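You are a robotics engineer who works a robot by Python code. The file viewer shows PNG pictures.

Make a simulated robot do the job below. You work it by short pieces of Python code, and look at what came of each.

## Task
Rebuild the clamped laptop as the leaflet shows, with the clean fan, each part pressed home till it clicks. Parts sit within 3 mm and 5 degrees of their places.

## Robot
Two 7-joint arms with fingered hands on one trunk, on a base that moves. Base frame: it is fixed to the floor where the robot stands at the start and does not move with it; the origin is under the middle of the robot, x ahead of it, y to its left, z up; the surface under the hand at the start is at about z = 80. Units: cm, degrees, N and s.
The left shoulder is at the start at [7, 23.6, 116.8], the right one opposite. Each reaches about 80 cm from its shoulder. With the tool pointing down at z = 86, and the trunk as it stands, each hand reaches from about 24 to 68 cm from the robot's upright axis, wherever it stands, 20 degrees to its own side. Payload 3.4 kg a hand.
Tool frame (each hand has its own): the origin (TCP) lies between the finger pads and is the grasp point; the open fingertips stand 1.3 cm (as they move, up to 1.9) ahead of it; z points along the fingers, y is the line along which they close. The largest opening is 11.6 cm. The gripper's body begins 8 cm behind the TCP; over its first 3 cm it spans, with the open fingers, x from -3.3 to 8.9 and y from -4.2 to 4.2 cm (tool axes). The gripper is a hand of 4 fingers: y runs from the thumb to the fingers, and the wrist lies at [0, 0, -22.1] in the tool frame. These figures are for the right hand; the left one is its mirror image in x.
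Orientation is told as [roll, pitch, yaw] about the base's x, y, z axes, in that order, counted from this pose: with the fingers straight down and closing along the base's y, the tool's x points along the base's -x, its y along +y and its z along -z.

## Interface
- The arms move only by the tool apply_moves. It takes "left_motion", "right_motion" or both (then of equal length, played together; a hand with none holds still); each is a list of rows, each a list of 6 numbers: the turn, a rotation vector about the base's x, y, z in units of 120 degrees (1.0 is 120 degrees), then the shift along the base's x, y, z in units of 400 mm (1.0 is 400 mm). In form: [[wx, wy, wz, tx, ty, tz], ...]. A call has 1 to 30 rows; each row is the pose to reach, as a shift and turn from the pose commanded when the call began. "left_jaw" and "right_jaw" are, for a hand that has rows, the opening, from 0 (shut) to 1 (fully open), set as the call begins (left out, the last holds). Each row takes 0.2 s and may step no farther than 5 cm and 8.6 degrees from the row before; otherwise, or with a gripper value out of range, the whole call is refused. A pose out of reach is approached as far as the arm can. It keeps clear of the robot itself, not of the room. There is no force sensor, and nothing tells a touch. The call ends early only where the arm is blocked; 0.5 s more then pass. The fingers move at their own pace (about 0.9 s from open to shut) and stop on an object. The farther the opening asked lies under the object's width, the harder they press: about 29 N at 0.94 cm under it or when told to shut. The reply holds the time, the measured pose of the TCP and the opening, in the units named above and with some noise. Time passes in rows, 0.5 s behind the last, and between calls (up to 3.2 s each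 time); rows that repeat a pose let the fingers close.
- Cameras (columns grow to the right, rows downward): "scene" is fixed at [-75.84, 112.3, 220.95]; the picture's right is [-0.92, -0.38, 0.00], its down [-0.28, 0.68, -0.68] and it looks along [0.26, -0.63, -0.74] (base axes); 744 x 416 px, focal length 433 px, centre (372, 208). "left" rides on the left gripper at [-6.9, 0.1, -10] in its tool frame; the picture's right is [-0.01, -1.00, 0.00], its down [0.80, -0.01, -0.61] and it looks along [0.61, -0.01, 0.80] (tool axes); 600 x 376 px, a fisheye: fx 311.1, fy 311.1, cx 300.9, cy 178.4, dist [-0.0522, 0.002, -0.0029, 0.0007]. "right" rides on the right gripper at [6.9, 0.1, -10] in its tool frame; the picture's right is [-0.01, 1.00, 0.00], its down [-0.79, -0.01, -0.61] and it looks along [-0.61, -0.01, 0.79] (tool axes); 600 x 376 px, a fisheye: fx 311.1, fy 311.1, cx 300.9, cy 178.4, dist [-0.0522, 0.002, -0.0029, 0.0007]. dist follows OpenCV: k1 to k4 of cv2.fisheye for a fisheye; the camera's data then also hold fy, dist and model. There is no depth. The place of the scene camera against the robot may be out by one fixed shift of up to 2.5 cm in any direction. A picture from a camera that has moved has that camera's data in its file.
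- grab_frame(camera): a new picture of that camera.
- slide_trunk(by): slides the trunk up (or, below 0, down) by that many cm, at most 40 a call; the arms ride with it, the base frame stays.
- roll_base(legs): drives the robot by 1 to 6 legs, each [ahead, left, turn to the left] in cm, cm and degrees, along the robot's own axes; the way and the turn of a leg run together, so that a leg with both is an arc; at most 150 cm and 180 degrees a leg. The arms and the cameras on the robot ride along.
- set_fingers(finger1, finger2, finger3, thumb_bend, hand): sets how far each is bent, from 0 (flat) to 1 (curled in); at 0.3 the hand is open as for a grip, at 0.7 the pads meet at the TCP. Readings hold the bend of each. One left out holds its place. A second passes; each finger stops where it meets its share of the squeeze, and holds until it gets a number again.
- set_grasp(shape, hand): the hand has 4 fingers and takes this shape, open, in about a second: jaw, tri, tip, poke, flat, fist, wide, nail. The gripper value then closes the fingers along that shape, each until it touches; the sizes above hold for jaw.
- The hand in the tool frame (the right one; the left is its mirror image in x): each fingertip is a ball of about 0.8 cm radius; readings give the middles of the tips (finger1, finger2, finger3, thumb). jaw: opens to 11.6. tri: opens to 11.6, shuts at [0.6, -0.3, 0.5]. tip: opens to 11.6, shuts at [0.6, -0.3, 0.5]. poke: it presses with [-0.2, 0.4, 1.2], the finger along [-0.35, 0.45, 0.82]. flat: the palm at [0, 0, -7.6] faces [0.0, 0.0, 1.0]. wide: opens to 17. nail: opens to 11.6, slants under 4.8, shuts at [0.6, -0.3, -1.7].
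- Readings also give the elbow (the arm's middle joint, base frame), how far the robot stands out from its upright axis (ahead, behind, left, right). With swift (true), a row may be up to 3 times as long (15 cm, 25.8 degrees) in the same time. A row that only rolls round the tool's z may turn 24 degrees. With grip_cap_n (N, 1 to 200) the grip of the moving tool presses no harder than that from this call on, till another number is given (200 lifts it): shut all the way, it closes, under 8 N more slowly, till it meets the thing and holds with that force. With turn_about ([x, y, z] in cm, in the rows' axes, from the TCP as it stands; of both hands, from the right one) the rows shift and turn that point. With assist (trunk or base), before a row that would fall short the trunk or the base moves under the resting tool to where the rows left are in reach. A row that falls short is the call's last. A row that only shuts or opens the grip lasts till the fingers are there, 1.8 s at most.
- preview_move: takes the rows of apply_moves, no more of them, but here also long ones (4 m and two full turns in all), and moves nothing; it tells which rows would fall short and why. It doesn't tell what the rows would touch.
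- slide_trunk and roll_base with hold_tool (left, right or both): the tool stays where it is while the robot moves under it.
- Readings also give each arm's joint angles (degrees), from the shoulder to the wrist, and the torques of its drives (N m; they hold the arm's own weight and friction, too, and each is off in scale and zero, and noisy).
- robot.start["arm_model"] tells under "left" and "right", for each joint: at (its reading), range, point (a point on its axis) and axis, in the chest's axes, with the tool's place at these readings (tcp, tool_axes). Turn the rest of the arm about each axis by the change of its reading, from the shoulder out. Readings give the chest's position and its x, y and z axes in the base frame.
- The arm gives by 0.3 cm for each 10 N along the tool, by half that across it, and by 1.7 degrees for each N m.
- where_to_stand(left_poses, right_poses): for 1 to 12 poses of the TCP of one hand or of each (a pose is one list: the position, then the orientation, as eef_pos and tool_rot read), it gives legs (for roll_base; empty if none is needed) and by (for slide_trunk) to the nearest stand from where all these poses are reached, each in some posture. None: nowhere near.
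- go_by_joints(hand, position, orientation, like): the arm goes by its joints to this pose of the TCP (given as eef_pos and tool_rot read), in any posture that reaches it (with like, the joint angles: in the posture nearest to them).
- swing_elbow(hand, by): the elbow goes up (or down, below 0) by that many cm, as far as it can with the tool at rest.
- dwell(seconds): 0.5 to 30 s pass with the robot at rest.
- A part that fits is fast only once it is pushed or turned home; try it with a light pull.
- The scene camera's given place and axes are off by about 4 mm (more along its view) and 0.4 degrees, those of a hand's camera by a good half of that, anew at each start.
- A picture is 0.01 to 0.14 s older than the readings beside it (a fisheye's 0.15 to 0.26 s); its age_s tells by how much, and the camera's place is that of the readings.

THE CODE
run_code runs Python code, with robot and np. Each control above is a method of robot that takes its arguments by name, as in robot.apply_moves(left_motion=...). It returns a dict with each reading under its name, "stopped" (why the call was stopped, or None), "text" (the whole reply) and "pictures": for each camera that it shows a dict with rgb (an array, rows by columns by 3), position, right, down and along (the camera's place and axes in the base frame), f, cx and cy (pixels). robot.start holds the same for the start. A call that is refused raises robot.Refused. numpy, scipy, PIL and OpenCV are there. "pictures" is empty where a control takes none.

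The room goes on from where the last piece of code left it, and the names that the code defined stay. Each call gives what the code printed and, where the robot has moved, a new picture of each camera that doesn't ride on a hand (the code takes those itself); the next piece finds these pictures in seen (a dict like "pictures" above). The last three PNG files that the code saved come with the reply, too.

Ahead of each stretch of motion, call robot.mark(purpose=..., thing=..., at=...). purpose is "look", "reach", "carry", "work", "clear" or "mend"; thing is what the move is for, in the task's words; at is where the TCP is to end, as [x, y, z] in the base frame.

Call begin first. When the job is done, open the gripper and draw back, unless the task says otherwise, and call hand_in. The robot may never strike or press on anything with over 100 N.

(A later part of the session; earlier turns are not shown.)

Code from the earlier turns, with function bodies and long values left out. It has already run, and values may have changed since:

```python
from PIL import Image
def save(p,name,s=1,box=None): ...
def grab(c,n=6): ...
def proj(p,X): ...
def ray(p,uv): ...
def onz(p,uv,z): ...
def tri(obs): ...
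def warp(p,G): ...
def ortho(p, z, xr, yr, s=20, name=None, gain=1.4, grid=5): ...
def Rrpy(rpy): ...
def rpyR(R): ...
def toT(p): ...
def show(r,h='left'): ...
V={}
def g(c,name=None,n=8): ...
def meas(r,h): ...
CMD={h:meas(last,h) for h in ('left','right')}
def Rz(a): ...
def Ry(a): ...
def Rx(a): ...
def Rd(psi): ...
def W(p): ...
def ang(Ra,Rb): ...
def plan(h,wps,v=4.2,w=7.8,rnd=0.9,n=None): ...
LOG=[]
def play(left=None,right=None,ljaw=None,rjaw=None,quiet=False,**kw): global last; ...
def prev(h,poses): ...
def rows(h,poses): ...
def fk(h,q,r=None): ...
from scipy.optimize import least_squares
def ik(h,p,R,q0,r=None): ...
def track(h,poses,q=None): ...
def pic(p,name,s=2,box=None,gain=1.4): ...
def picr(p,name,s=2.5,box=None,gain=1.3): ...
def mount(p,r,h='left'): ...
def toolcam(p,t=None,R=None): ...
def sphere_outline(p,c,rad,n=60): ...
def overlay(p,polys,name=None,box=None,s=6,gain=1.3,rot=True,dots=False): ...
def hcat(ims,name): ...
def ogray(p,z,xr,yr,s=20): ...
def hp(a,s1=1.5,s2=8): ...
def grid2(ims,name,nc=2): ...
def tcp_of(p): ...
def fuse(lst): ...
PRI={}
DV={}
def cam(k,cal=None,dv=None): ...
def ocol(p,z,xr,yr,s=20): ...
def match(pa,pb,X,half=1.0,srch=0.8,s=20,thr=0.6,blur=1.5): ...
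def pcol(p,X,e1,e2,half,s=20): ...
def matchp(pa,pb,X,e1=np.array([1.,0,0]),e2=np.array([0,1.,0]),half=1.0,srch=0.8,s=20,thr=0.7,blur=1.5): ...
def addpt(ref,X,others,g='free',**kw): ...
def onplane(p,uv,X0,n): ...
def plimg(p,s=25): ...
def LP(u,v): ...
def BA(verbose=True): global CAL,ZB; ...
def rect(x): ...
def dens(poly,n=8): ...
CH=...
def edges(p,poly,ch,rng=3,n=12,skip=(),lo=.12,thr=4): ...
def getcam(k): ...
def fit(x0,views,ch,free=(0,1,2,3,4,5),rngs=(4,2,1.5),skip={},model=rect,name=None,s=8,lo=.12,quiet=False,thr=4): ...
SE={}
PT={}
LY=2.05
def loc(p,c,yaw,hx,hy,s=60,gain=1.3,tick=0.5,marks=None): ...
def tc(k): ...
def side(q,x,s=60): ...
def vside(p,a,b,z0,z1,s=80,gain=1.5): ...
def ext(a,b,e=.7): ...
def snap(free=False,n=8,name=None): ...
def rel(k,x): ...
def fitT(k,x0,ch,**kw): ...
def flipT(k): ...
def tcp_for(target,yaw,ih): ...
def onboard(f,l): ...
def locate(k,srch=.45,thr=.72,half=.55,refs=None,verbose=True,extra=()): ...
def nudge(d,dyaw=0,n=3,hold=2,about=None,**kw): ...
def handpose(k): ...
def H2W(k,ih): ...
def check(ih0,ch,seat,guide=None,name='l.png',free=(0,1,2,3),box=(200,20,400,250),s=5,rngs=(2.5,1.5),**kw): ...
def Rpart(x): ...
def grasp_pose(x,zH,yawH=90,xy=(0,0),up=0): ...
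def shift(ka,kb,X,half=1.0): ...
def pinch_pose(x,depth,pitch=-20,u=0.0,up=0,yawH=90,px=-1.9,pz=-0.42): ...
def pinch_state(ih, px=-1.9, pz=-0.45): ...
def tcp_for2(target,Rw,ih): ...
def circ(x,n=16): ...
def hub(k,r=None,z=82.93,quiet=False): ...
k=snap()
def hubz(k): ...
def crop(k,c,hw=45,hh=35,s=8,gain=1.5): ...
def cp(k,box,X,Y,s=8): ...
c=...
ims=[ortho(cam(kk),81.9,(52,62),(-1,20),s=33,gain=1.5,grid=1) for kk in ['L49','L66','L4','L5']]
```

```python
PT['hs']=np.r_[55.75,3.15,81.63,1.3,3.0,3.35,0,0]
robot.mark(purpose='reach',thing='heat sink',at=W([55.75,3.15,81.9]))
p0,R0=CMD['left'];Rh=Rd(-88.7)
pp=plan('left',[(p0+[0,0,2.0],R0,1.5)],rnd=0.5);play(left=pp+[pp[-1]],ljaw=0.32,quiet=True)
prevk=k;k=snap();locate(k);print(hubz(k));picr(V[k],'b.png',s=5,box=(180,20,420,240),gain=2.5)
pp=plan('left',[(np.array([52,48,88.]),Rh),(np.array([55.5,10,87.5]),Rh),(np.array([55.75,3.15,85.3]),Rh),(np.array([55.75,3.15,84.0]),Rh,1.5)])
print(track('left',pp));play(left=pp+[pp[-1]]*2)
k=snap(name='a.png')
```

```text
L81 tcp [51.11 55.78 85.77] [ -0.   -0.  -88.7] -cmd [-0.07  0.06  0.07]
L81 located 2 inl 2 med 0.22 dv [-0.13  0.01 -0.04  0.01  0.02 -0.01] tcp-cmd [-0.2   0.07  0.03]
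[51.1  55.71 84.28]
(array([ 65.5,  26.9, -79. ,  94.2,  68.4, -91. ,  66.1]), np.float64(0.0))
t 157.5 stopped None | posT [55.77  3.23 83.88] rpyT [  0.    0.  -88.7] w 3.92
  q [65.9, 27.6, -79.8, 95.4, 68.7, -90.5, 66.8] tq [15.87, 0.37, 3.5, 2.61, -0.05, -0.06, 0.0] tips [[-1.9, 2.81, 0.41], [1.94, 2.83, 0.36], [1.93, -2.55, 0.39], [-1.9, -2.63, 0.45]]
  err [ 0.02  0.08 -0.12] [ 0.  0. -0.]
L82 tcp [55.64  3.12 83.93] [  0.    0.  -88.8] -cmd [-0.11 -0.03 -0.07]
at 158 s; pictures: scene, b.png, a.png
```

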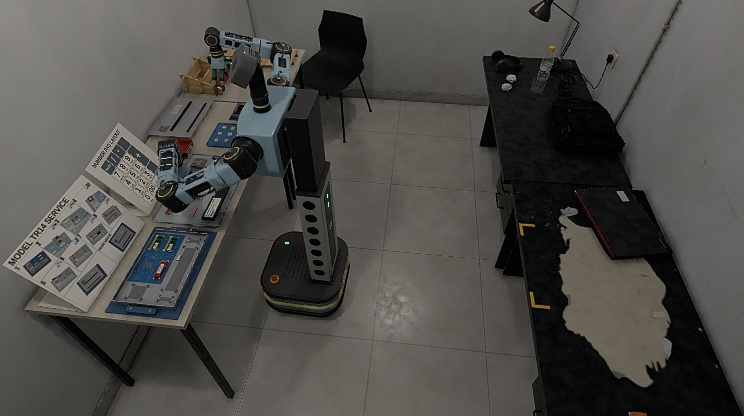

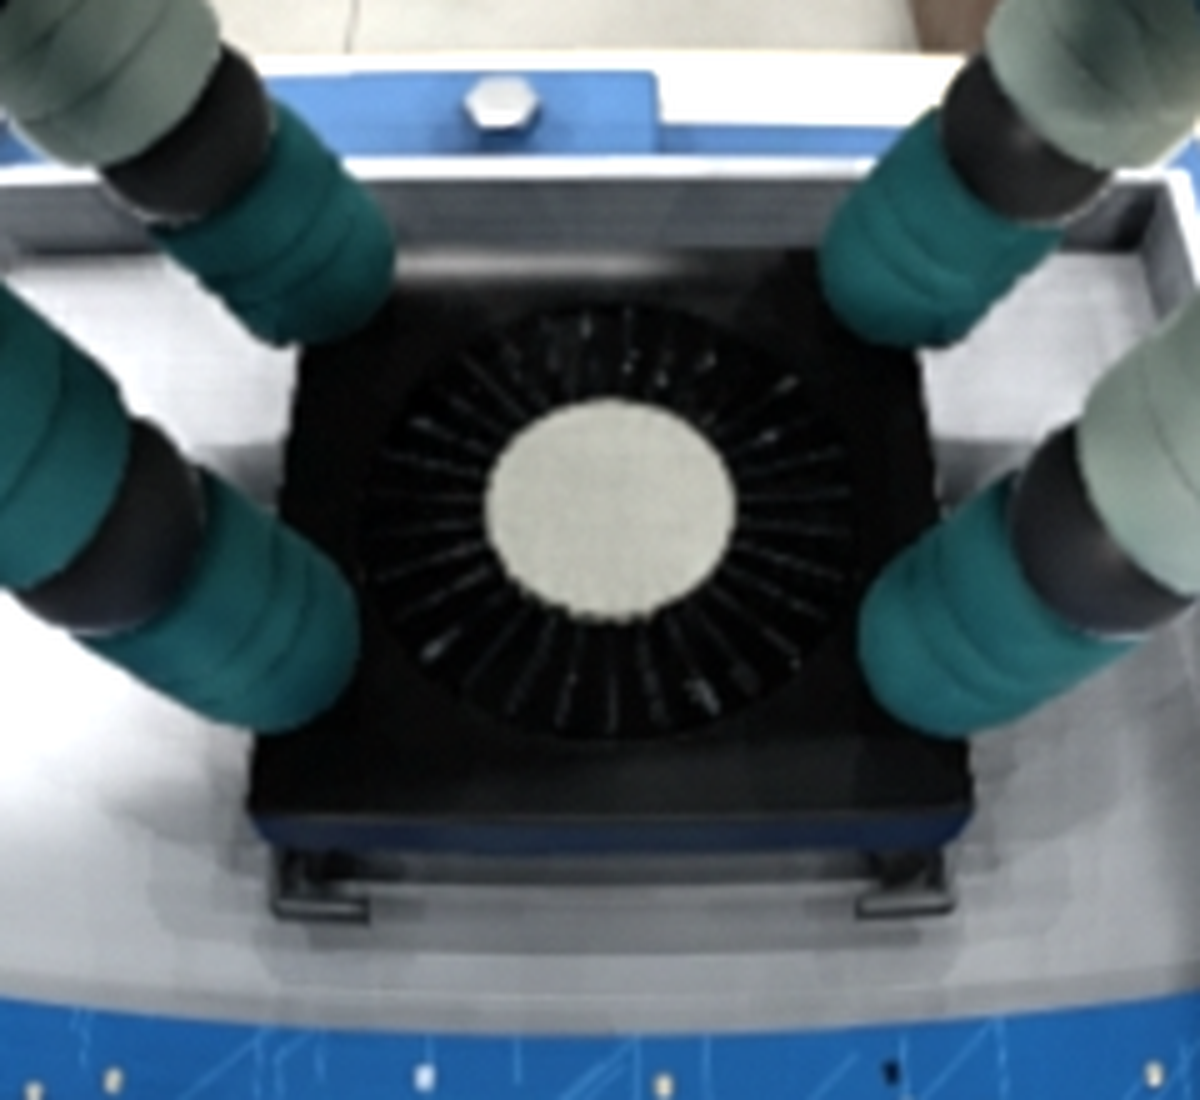

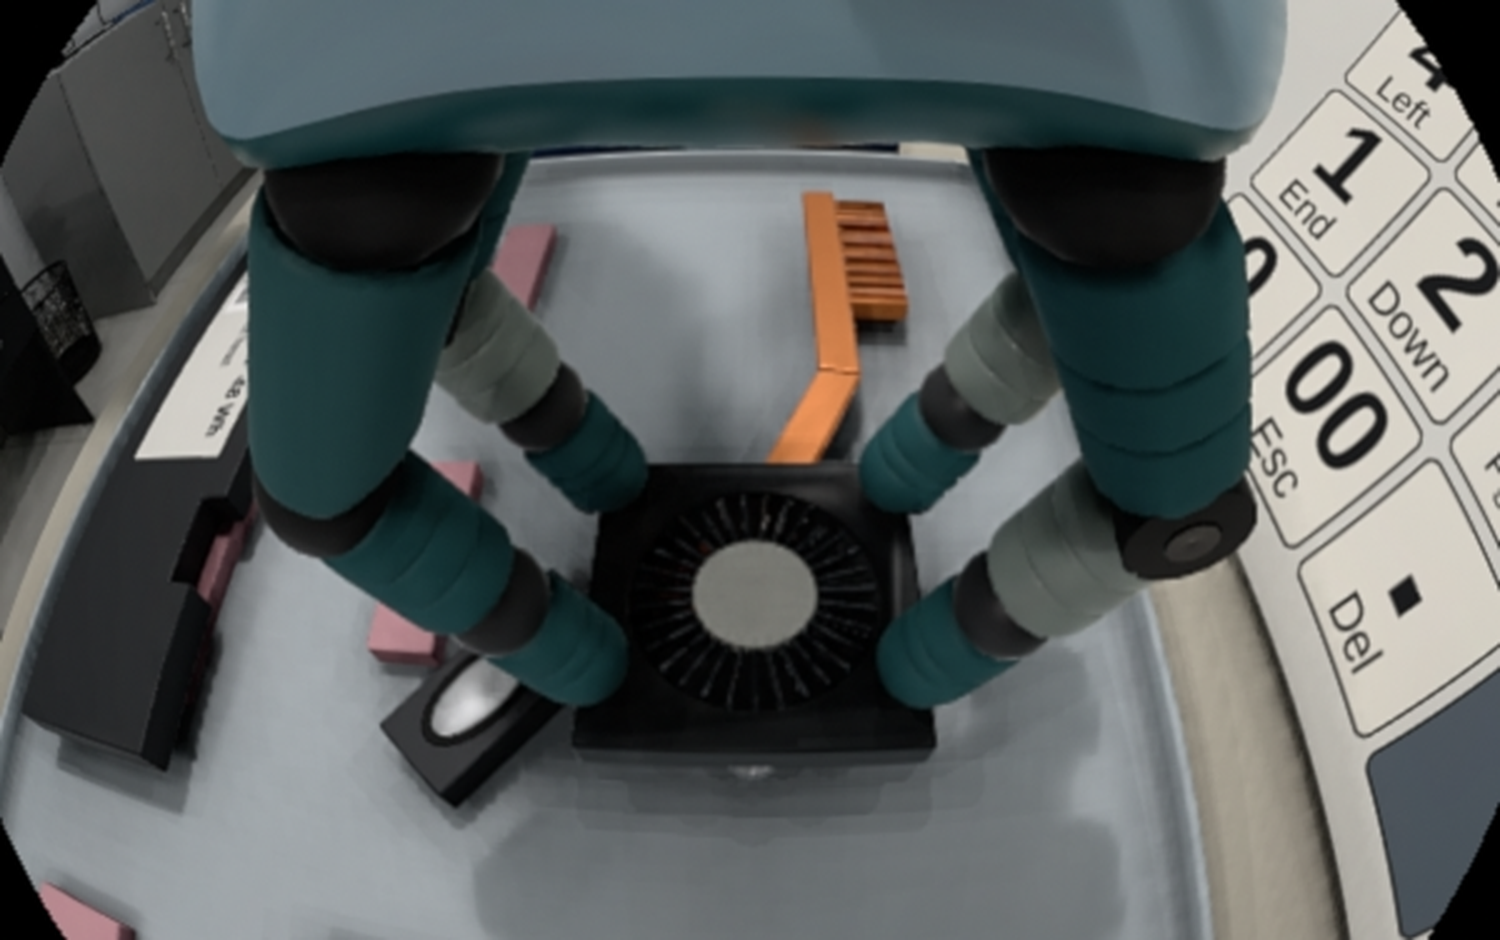

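```python
ihf=fitT('L82',np.r_[0.0,0.08,-1.3,90.7,5.8,5.8,0,0],'dark',free=(0,1,2,3),rngs=(4,2,1.5),skip={0:(1,)},name='b.png',s=5)
ihf1=fitT('L81',ihf,'dark',free=(0,1,2,3),rngs=(2,1.5),skip={0:(1,)})
print(np.round(H2W('L82',ihf),2))
a=ortho(cam('L82'),81.9,(52,62),(-1,20),s=33,gain=1.5,grid=1);b=ortho(cam('L49'),81.9,(52,62),(-1,20),s=33,gain=1.5,grid=1)
grid2([a,b],'a.png',1)
for l in LOG[-7:]:print(l['t'],l['left_width'],l['left_joint torques'],l['left_fingertips'])
```

```text
[0.16, 0.11, -1.25, 90.71, 5.8, 5.8, 0.0, 0.0] n 19 med 0.07
[0.17, 0.11, -1.24, 90.66, 5.8, 5.8, 0.0, 0.0] n 15 med 0.13
[ 5.575e+01  2.970e+00  8.268e+01  1.910e+00  5.800e+00  5.800e+00
  0.000e+00 -4.000e-02]
145.4 2.56 [-1.19, 0.28, -1.28, 1.97, 0.73, -0.37, 0.0] [[-1.9, 1.95, 0.48], [1.92, 2.07, 0.55], [1.92, -2.06, 0.43], [-1.96, -1.97, 0.44]]
146.6 2.57 [10.87, 6.27, 3.85, 0.45, 0.02, -0.13, -0.11] [[-1.88, 2.04, 0.46], [1.92, 2.07, 0.55], [1.96, -2.12, 0.41], [-1.92, -2.06, 0.53]]
148.4 6.69 [9.5, 5.71, 4.0, -0.09, 0.04, 0.01, 0.0] [[-1.93, 4.03, 0.36], [1.91, 4.12, 0.46], [1.9, -4.14, 0.53], [-1.88, -4.11, 0.48]]
149.7 5.15 [8.98, 6.55, 3.46, 0.11, -0.05, -0.34, 0.02] [[-1.86, 3.67, 0.37], [1.96, 3.61, 0.53], [1.92, -3.36, 0.53], [-1.92, -3.32, 0.5]]
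151.1 3.95 [8.8, 5.24, 3.38, -0.03, 0.1, -0.15, -0.07] [[-1.9, 2.81, 0.41], [1.94, 2.83, 0.36], [1.93, -2.55, 0.39], [-1.9, -2.63, 0.45]]
152.5 3.87 [10.33, 5.3, 4.08, 0.07, 0.07, -0.05, -0.09] [[-1.9, 2.81, 0.41], [1.94, 2.83, 0.36], [1.93, -2.55, 0.39], [-1.9, -2.63, 0.45]]
157.5 3.92 [15.87, 0.37, 3.5, 2.61, -0.05, -0.06, 0.0] [[-1.9, 2.81, 0.41], [1.94, 2.83, 0.36], [1.93, -2.55, 0.39], [-1.9, -2.63, 0.45]]
at 158 s; pictures: b.png, a.png
```

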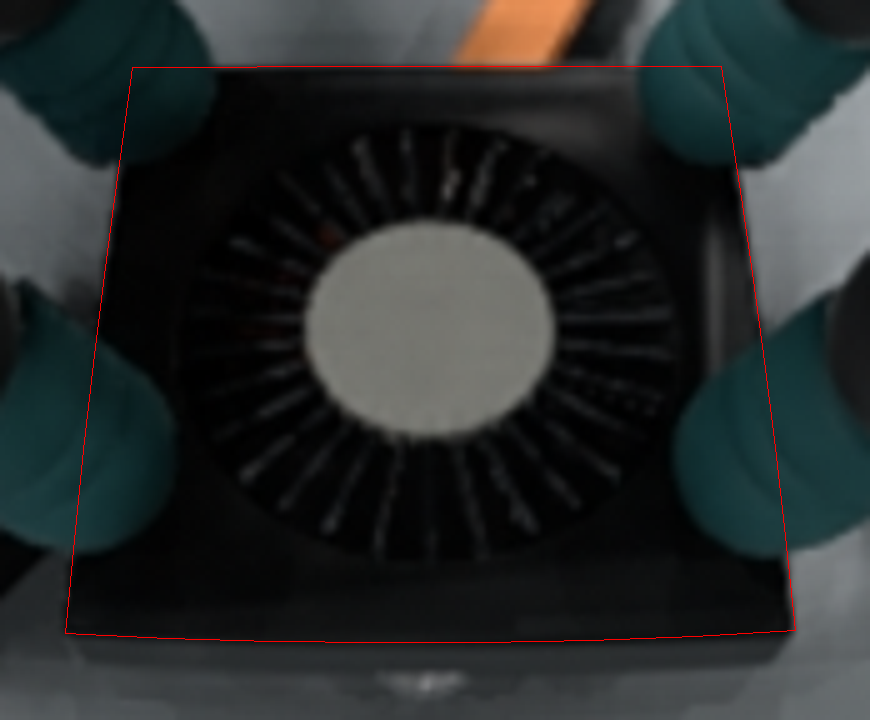

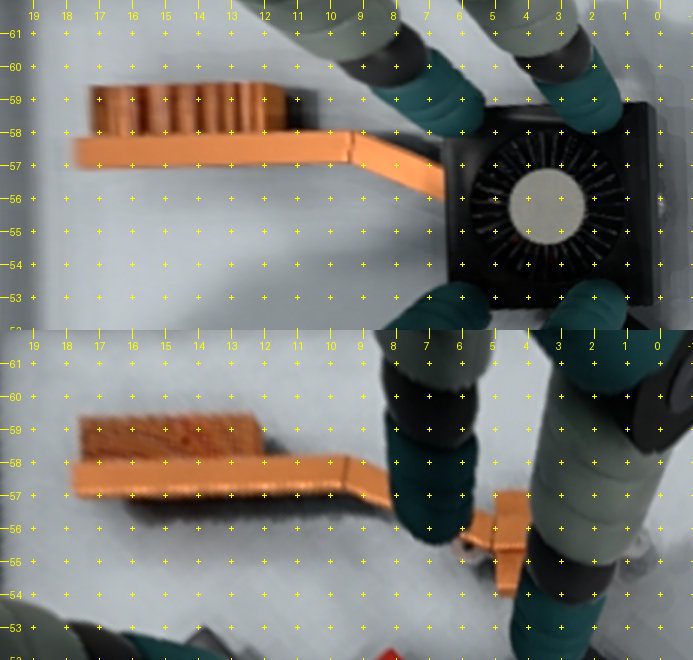

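```python
robot.mark(purpose='mend',thing='clean fan',at=W([51.1,55.8,84.0]))
FS=np.array([51.13,55.70]);ih=ihf.copy()
pf,Rf=tcp_for(np.r_[FS,82.7+0.9],LY,ih);pf=pf+[0.1,-0.12,0]
p0,R0=CMD['left']
pp=plan('left',[(p0+[0,0,1.5],R0,1.2),(np.array([55.3,9,87.8]),R0,3),(np.array([51.8,48,87.8]),Rf,3.6),(pf+[0,0,1.5],Rf,3),(pf,Rf,1.0)])
print(len(pp));play(left=pp+[pp[-1]]*2)
k=snap();locate(k);ih2=fitT(k,ih,'dark',free=(0,1,2,3),rngs=(2,1.5),skip={0:(1,)})
x=H2W(k,ih);print(np.round(x,2),x[:2]-FS)
picr(V[k],'b.png',s=6,box=(190,30,410,220),gain=3)
```

```text
21
t 163.0 stopped None | posT [50.99 55.9  84.82] rpyT [  0.    0.  -88.7] w 3.67
  q [59.5, 82.1, -72.8, 70.0, 90.7, -76.4, -11.8] tq [9.55, 5.78, 3.73, 0.77, 0.09, -0.02, 0.0] tips [[-1.97, 2.67, 0.51], [1.9, 2.55, 0.56], [1.93, -2.59, 0.52], [-1.92, -2.7, 0.56]]
  err [-0.13  0.16 -0.03] [ 0.  0. -0.]
L83 tcp [51.   55.83 84.88] [  0.   -0.1 -88.7] -cmd [-0.12  0.09  0.02]
L83 located 2 inl 2 med 0.32 dv [-0.03  0.09 -0.02  0.01  0.01  0.01] tcp-cmd [-0.15  0.18  0.01]
[1.33, -0.5, 0.26, 82.6, 5.8, 5.8, 0.0, 0.0] n 3 med 0.0
[ 5.108e+01  5.576e+01  8.361e+01  2.000e+00  5.800e+00  5.800e+00
 -6.000e-02  0.000e+00] [-0.05374548  0.05908935]
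at 163 s; pictures: scene, b.png
```

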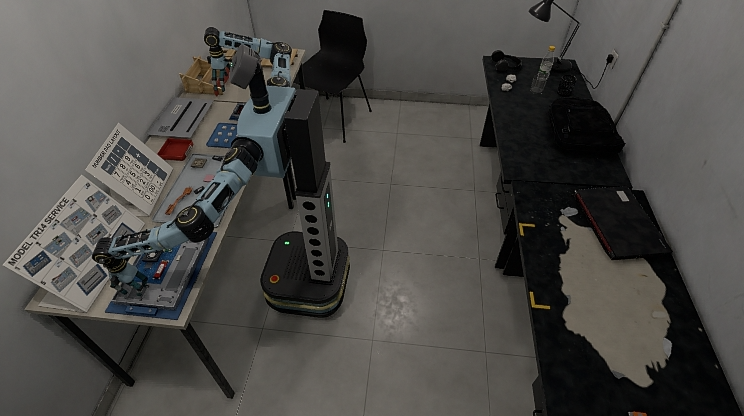

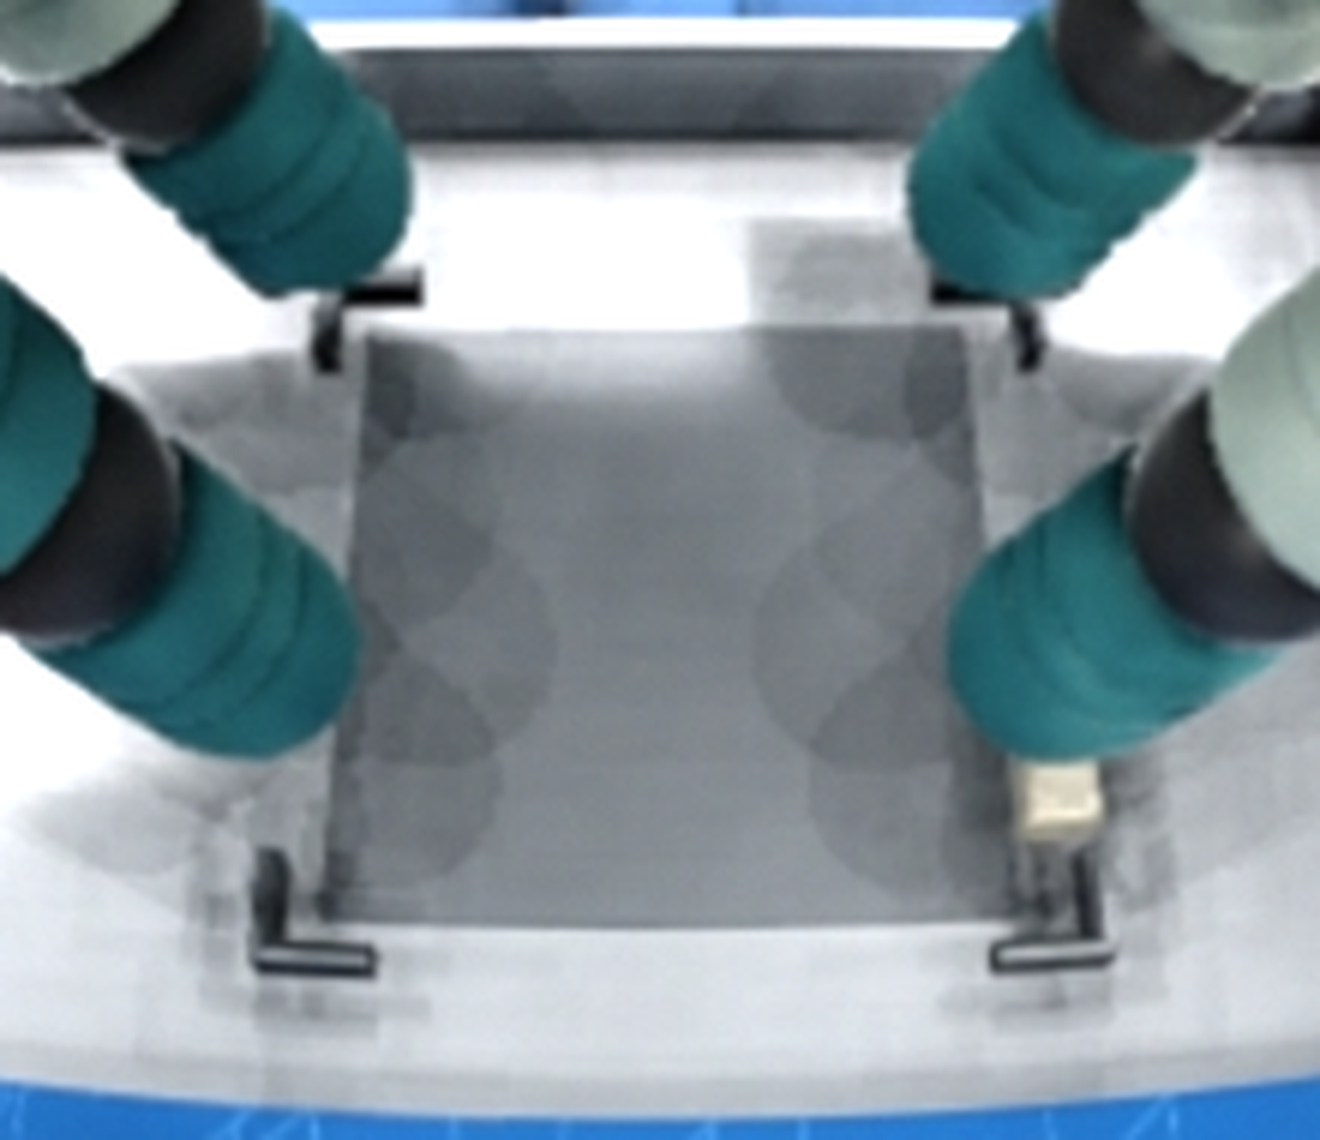

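```python
s_=g('scene','S2',16)
im=Image.fromarray(np.clip(s_['rgb']*1.8,0,255).astype(np.uint8)).crop((100,140,260,330));im.resize((160*6,190*6),Image.BICUBIC).save('a.png')
picr(V[k],'b.png')
r_=g('right','R3');picr(r_,'c.png',s=2)
```

```text
at 163 s; pictures: a.png, b.png, c.png
```

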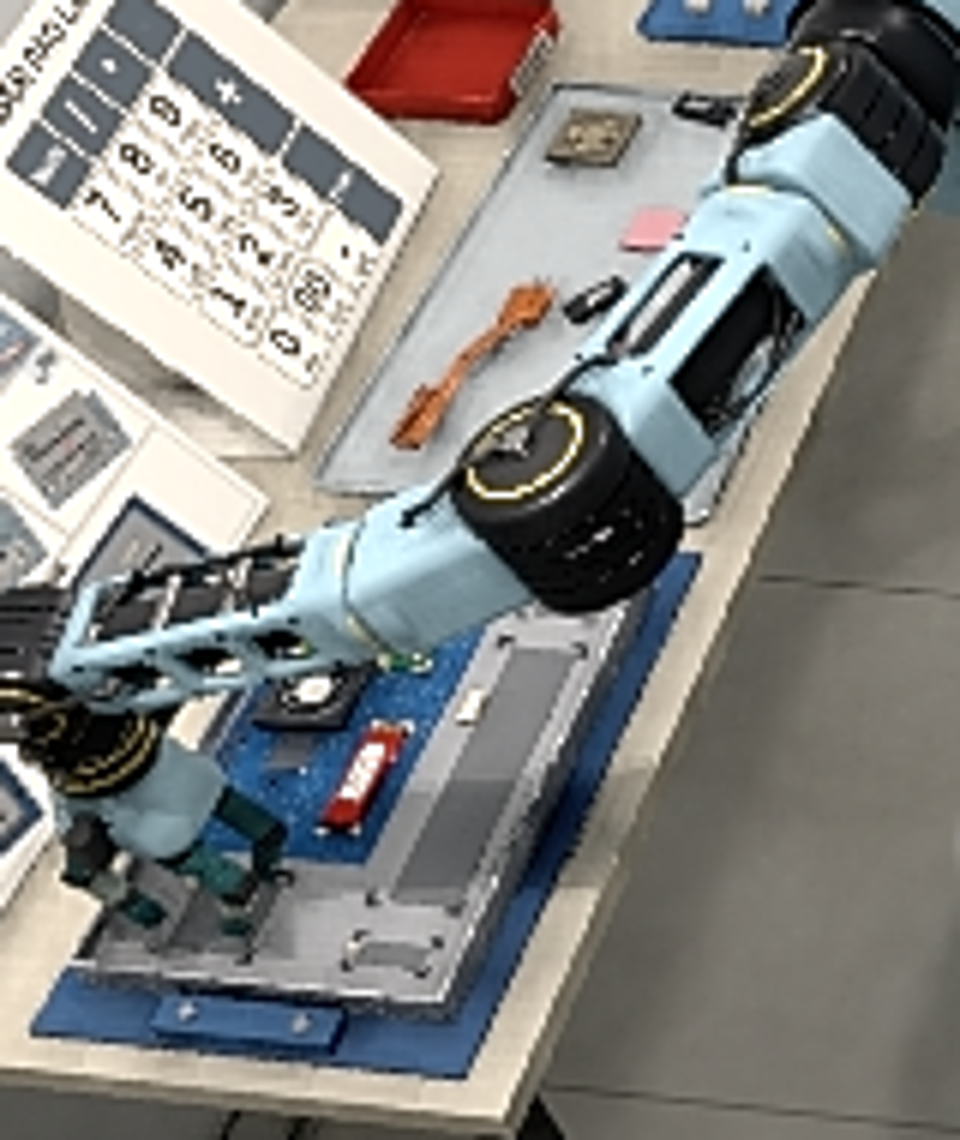

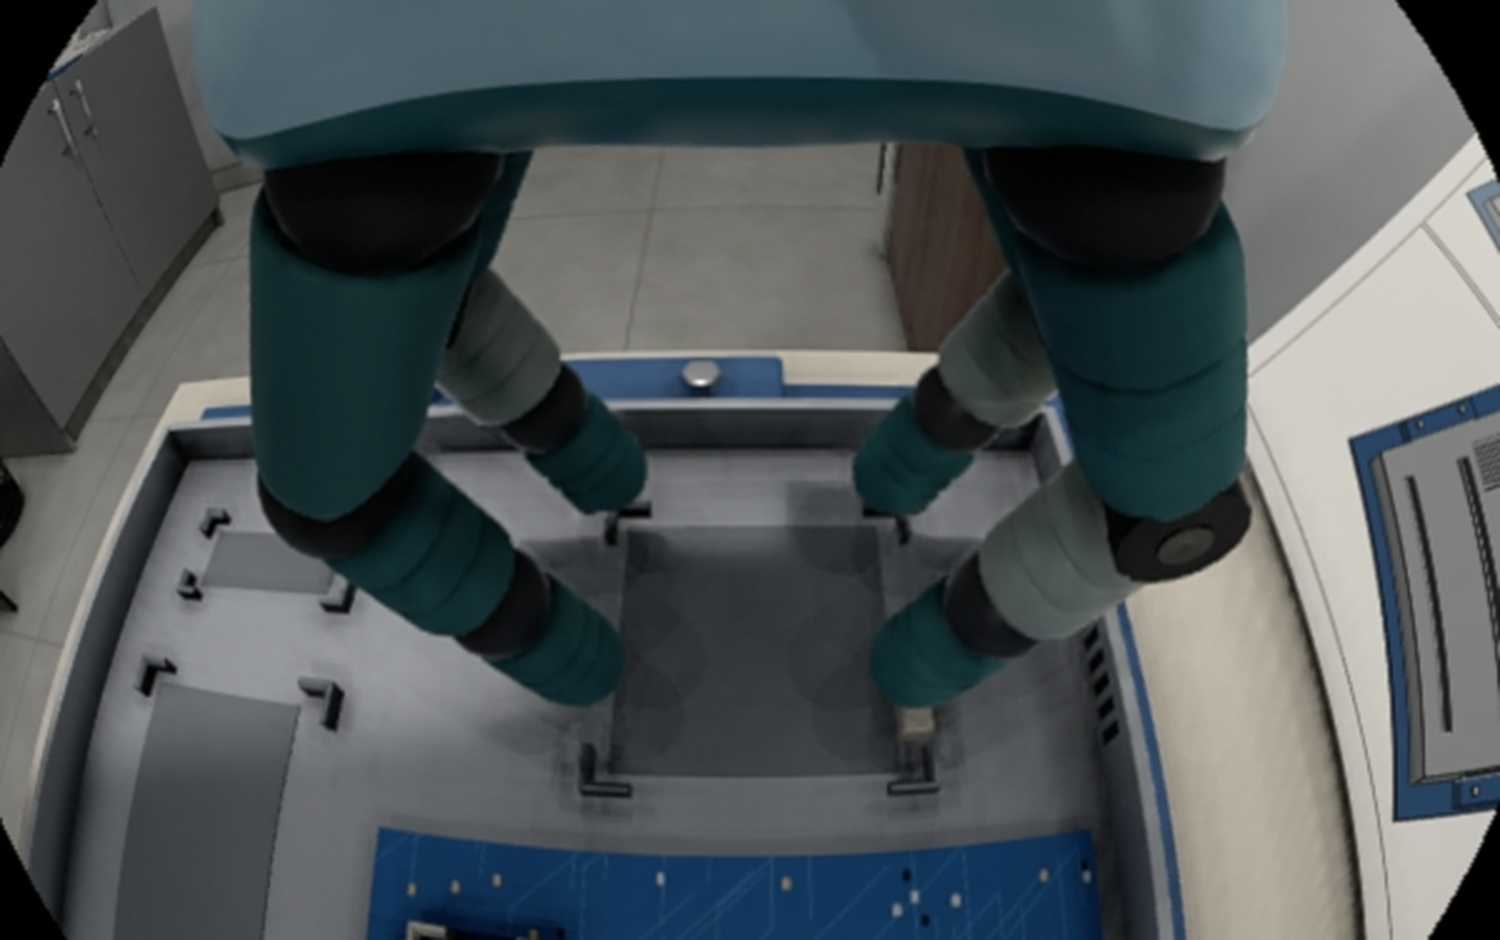

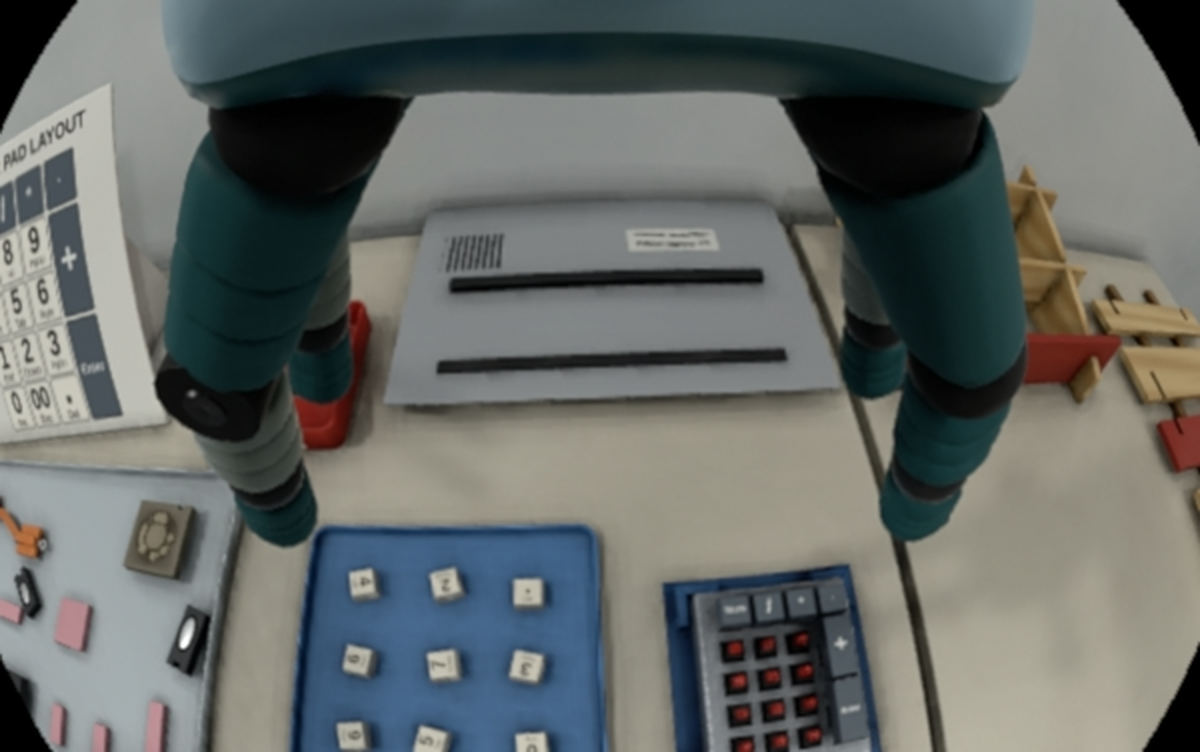

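```python
uv=lambda X,Y:np.array([100+X/6-.5,140+Y/6-.5])
cpu_=onz(s_,uv(293,752),82.2);fan_=onz(s_,uv(312,692),83.4);print(cpu_,fan_);fe=fan_-cpu_+SE['cpu'][:3];print(fe)
robot.mark(purpose='mend',thing='clean fan',at=W(np.r_[fe[:2],83.6]))
p0,R0=CMD['left']
pp=plan('left',[(p0+[0,-1,2.5],R0,3),(np.r_[fe[0],fe[1]+3,88.],R0),(np.r_[fe[:2],86.8],R0,2)])
play(left=pp+[pp[-1]]*2,ljaw=0.62)
k=snap(name='a.png');locate(k)
```

```text
[53.87013837 43.43141829 82.2       ] [54.11869755 39.51002747 83.4       ]
[52.83003132 40.14115987 83.39861992]
t 165.0 stopped None | posT [52.75 40.19 86.87] rpyT [ -0.1   0.  -88.5] w 7.2
  q [59.4, 81.4, -69.8, 99.0, 84.0, -80.7, 18.4] tq [10.9, 4.15, 4.53, 0.7, 0.18, 0.02, -0.12] tips [[-1.88, 4.42, 0.51], [1.88, 4.4, 0.51], [1.82, -4.34, 0.5], [-1.9, -4.37, 0.56]]
  err [-0.08  0.05  0.07] [-0.   0.1  0.2]
L84 tcp [52.64 40.14 86.74] [ -0.    0.  -88.6] -cmd [-0.19 -0.   -0.06]
L84 located 86 inl 81 med 0.42 dv [ 0.    0.21  0.07  0.    0.17 -0.02] tcp-cmd [-0.19  0.2   0.01]
at 165 s; pictures: scene, a.png
```

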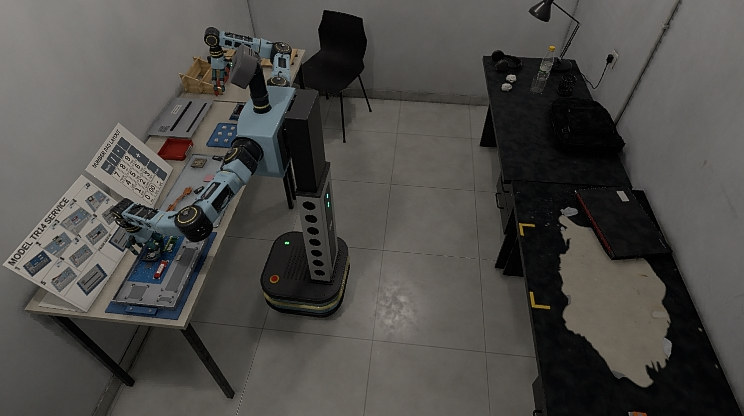

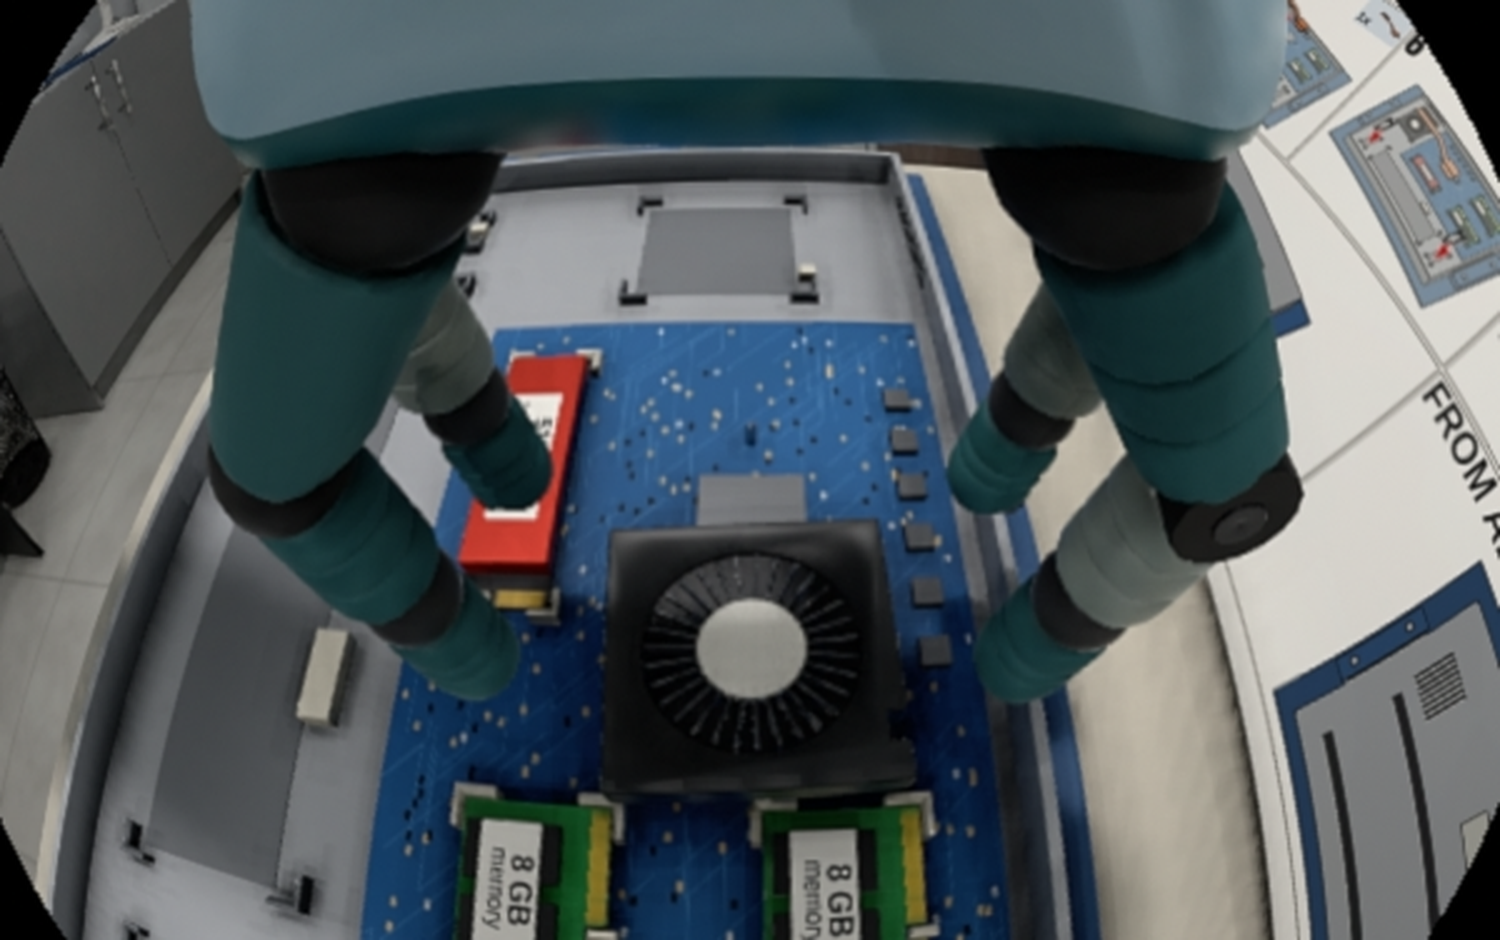

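```python
p=cam(k);c4=[(609,530),(878,520),(917,782),(605,782)]
U=np.array([[600-a/2.5-.5,376-b/2.5-.5] for a,b in c4])
def ff(y):
    P=rect(np.r_[y[:4],5.8,5.8,y[4:]]);return (proj(p,P[[3,0,1,2]])-U).ravel()
so=least_squares(ff,[52.8,40.2,83.3,2,0,0]);x0=np.r_[so.x[:4],5.8,5.8,so.x[4:]];print(np.round(x0,2),np.round(so.fun,1))
CH['notblue']=lambda im:-im[...,2].astype(float)
xf=fit(x0,[k],'notblue',free=(0,1,2,3,6,7),rngs=(2,1.5),skip={0:(1,)},name='a.png',s=7)
hb=fit(np.r_[xf[:4],1.08,0,xf[6:]],[k],'bright',free=(0,1,2),rngs=(4,2),model=circ,lo=.05)
picr(V[k],'b.png',s=8,box=(220,40,380,180),gain=4)
```

```text
[52.73 40.22 83.39  4.58  5.8   5.8   0.93  2.35] [-1.6  1.3 -0.  -1.   0.5  2.2  1.2 -2.5]
[52.7, 40.1, 83.59, 4.9, 5.8, 5.8, 1.81, 1.32] n 31 med 0.19
[52.7, 40.09, 83.6, 4.9, 1.08, 0.0, 1.81, 1.32] n 192 med 0.1
at 165 s; pictures: a.png, b.png
```

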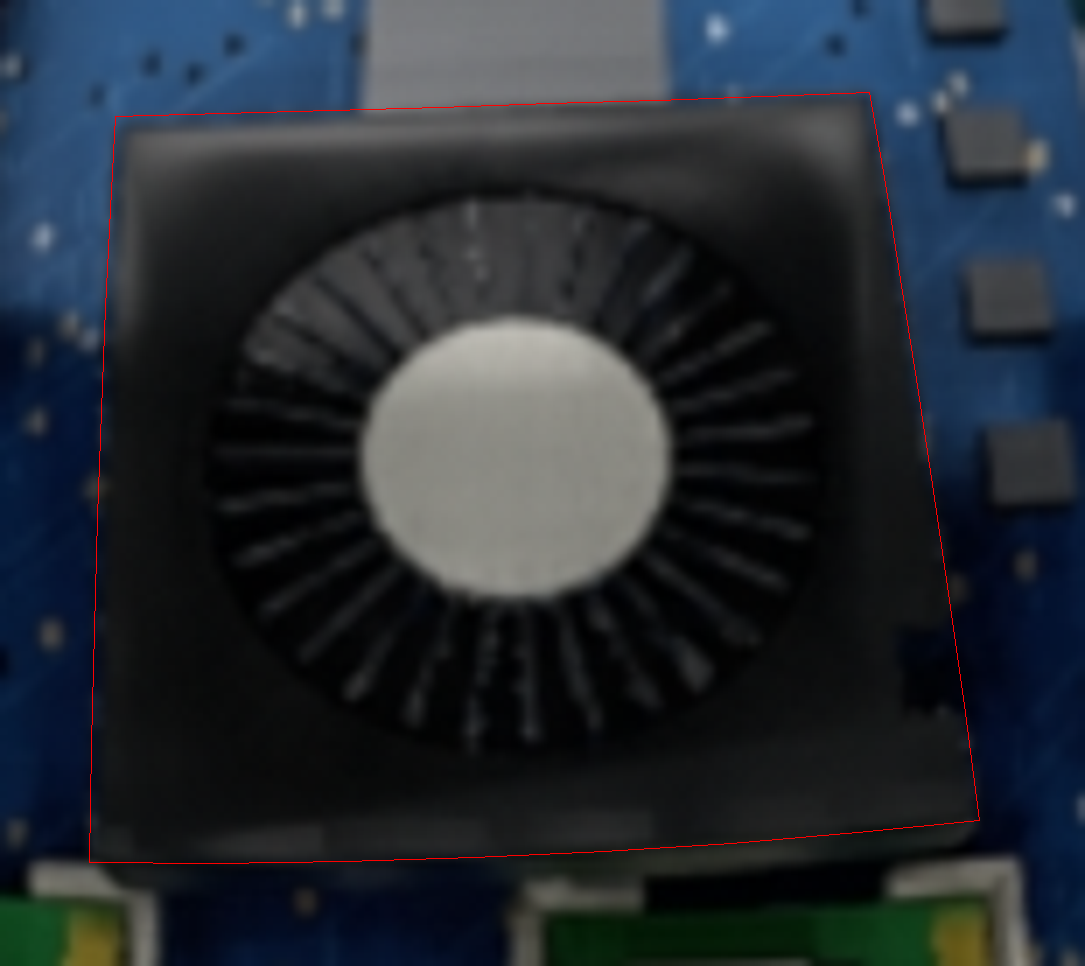

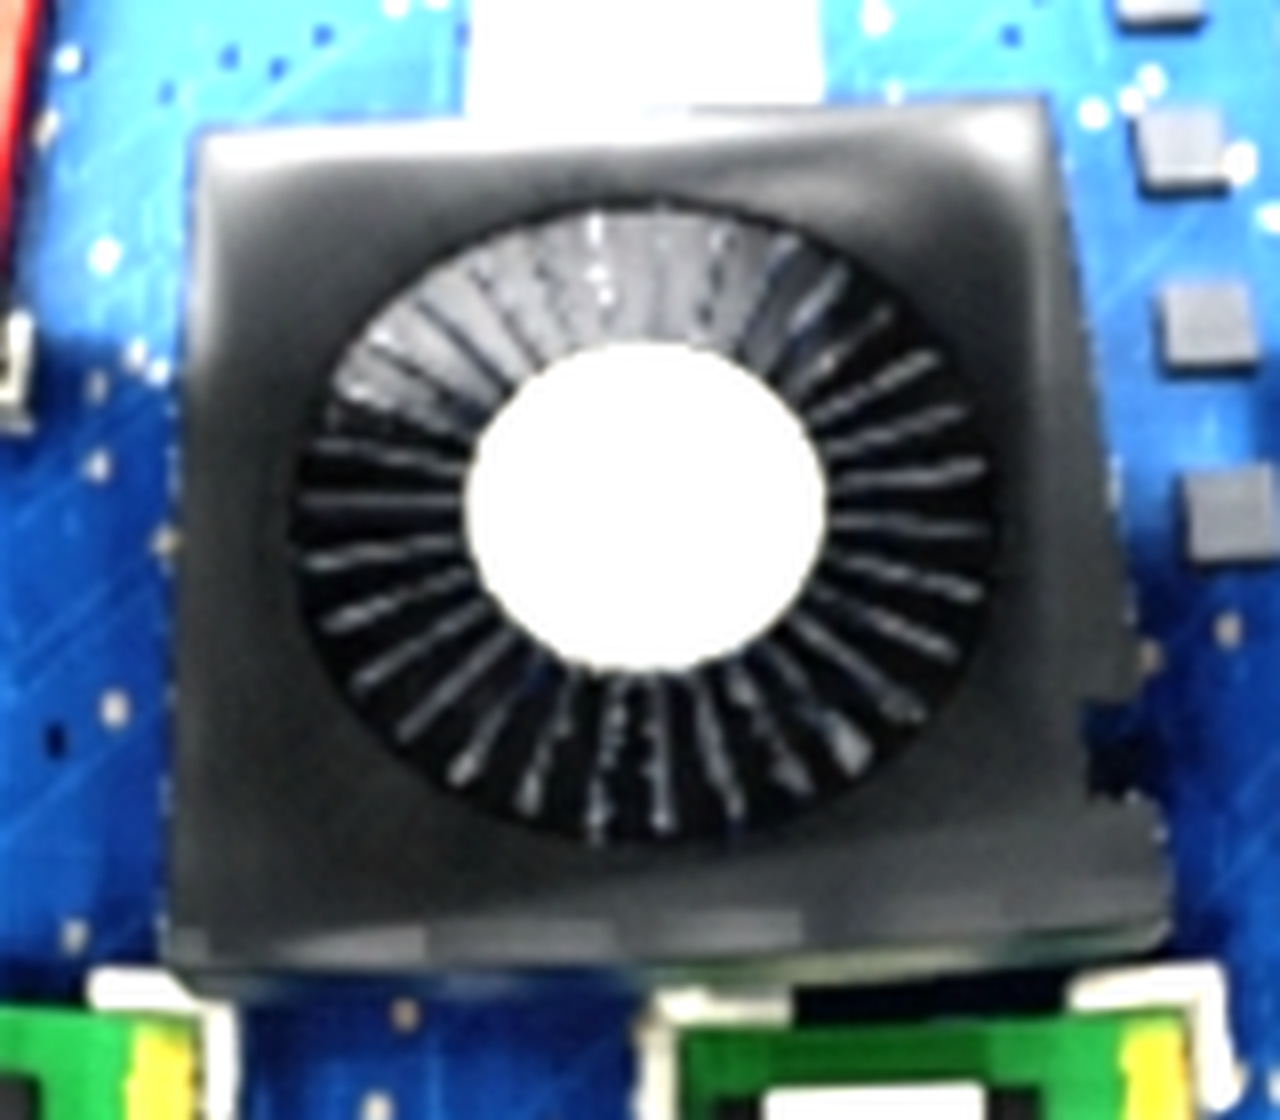

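```python
xf[6:]=[1.5,1.0]
pg,Rg=grasp_pose(xf,-0.28,90,xy=(-0.08,-0.03));print(pg,rpyR(Rg))
off=np.array([0.15,-0.15,-0.03])
pp=plan('left',[(pg+off+[0,0,1.15],Rg,1.2)]);play(left=pp+[pp[-1]]*2,ljaw=0.55)
prevk=k;k=snap();DV[k]=DV[prevk].copy();locate(k)
t_,RH=handpose(k);print('tcp-goal',np.round(t_-pg,2))
ihx=fitT(k,np.r_[-0.08,-0.03,-1.43,90,5.8,5.8,0,0],'notblue',free=(0,1,2,3),rngs=(4,2,1.5),skip={0:(1,)},name='b.png',s=5)
picr(V[k],'a.png',s=5,box=(170,20,430,230),gain=2)
```

```text
[52.74270759 40.01748745 83.87084248] [ -1.           1.5        -85.09645456]
t 166.3 stopped None | posT [52.67 40.06 84.94] rpyT [ -0.9   1.4 -85. ] w 6.32
  q [58.0, 79.6, -70.7, 98.3, 81.6, -80.0, 23.5] tq [10.42, 4.14, 4.22, 0.8, 0.04, 0.02, -0.06] tips [[-1.93, 3.85, 0.6], [1.92, 3.99, 0.55], [1.91, -3.97, 0.46], [-1.86, -4.04, 0.57]]
  err [-0.23  0.19 -0.05] [-0.1 -0.1  0.1]
L85 tcp [52.6  39.97 85.06] [ -0.9   1.5 -85. ] -cmd [-0.29  0.1   0.07]
L85 located 68 inl 62 med 0.38 dv [ 0.02  0.07  0.03 -0.03  0.11 -0.03] tcp-cmd [-0.27  0.17  0.1 ]
tcp-goal [-0.12  0.02  1.22]
[-0.11, 0.13, -1.57, 90.57, 5.8, 5.8, 0.0, 0.0] n 32 med 0.13
at 166 s; pictures: scene, b.png, a.png
```

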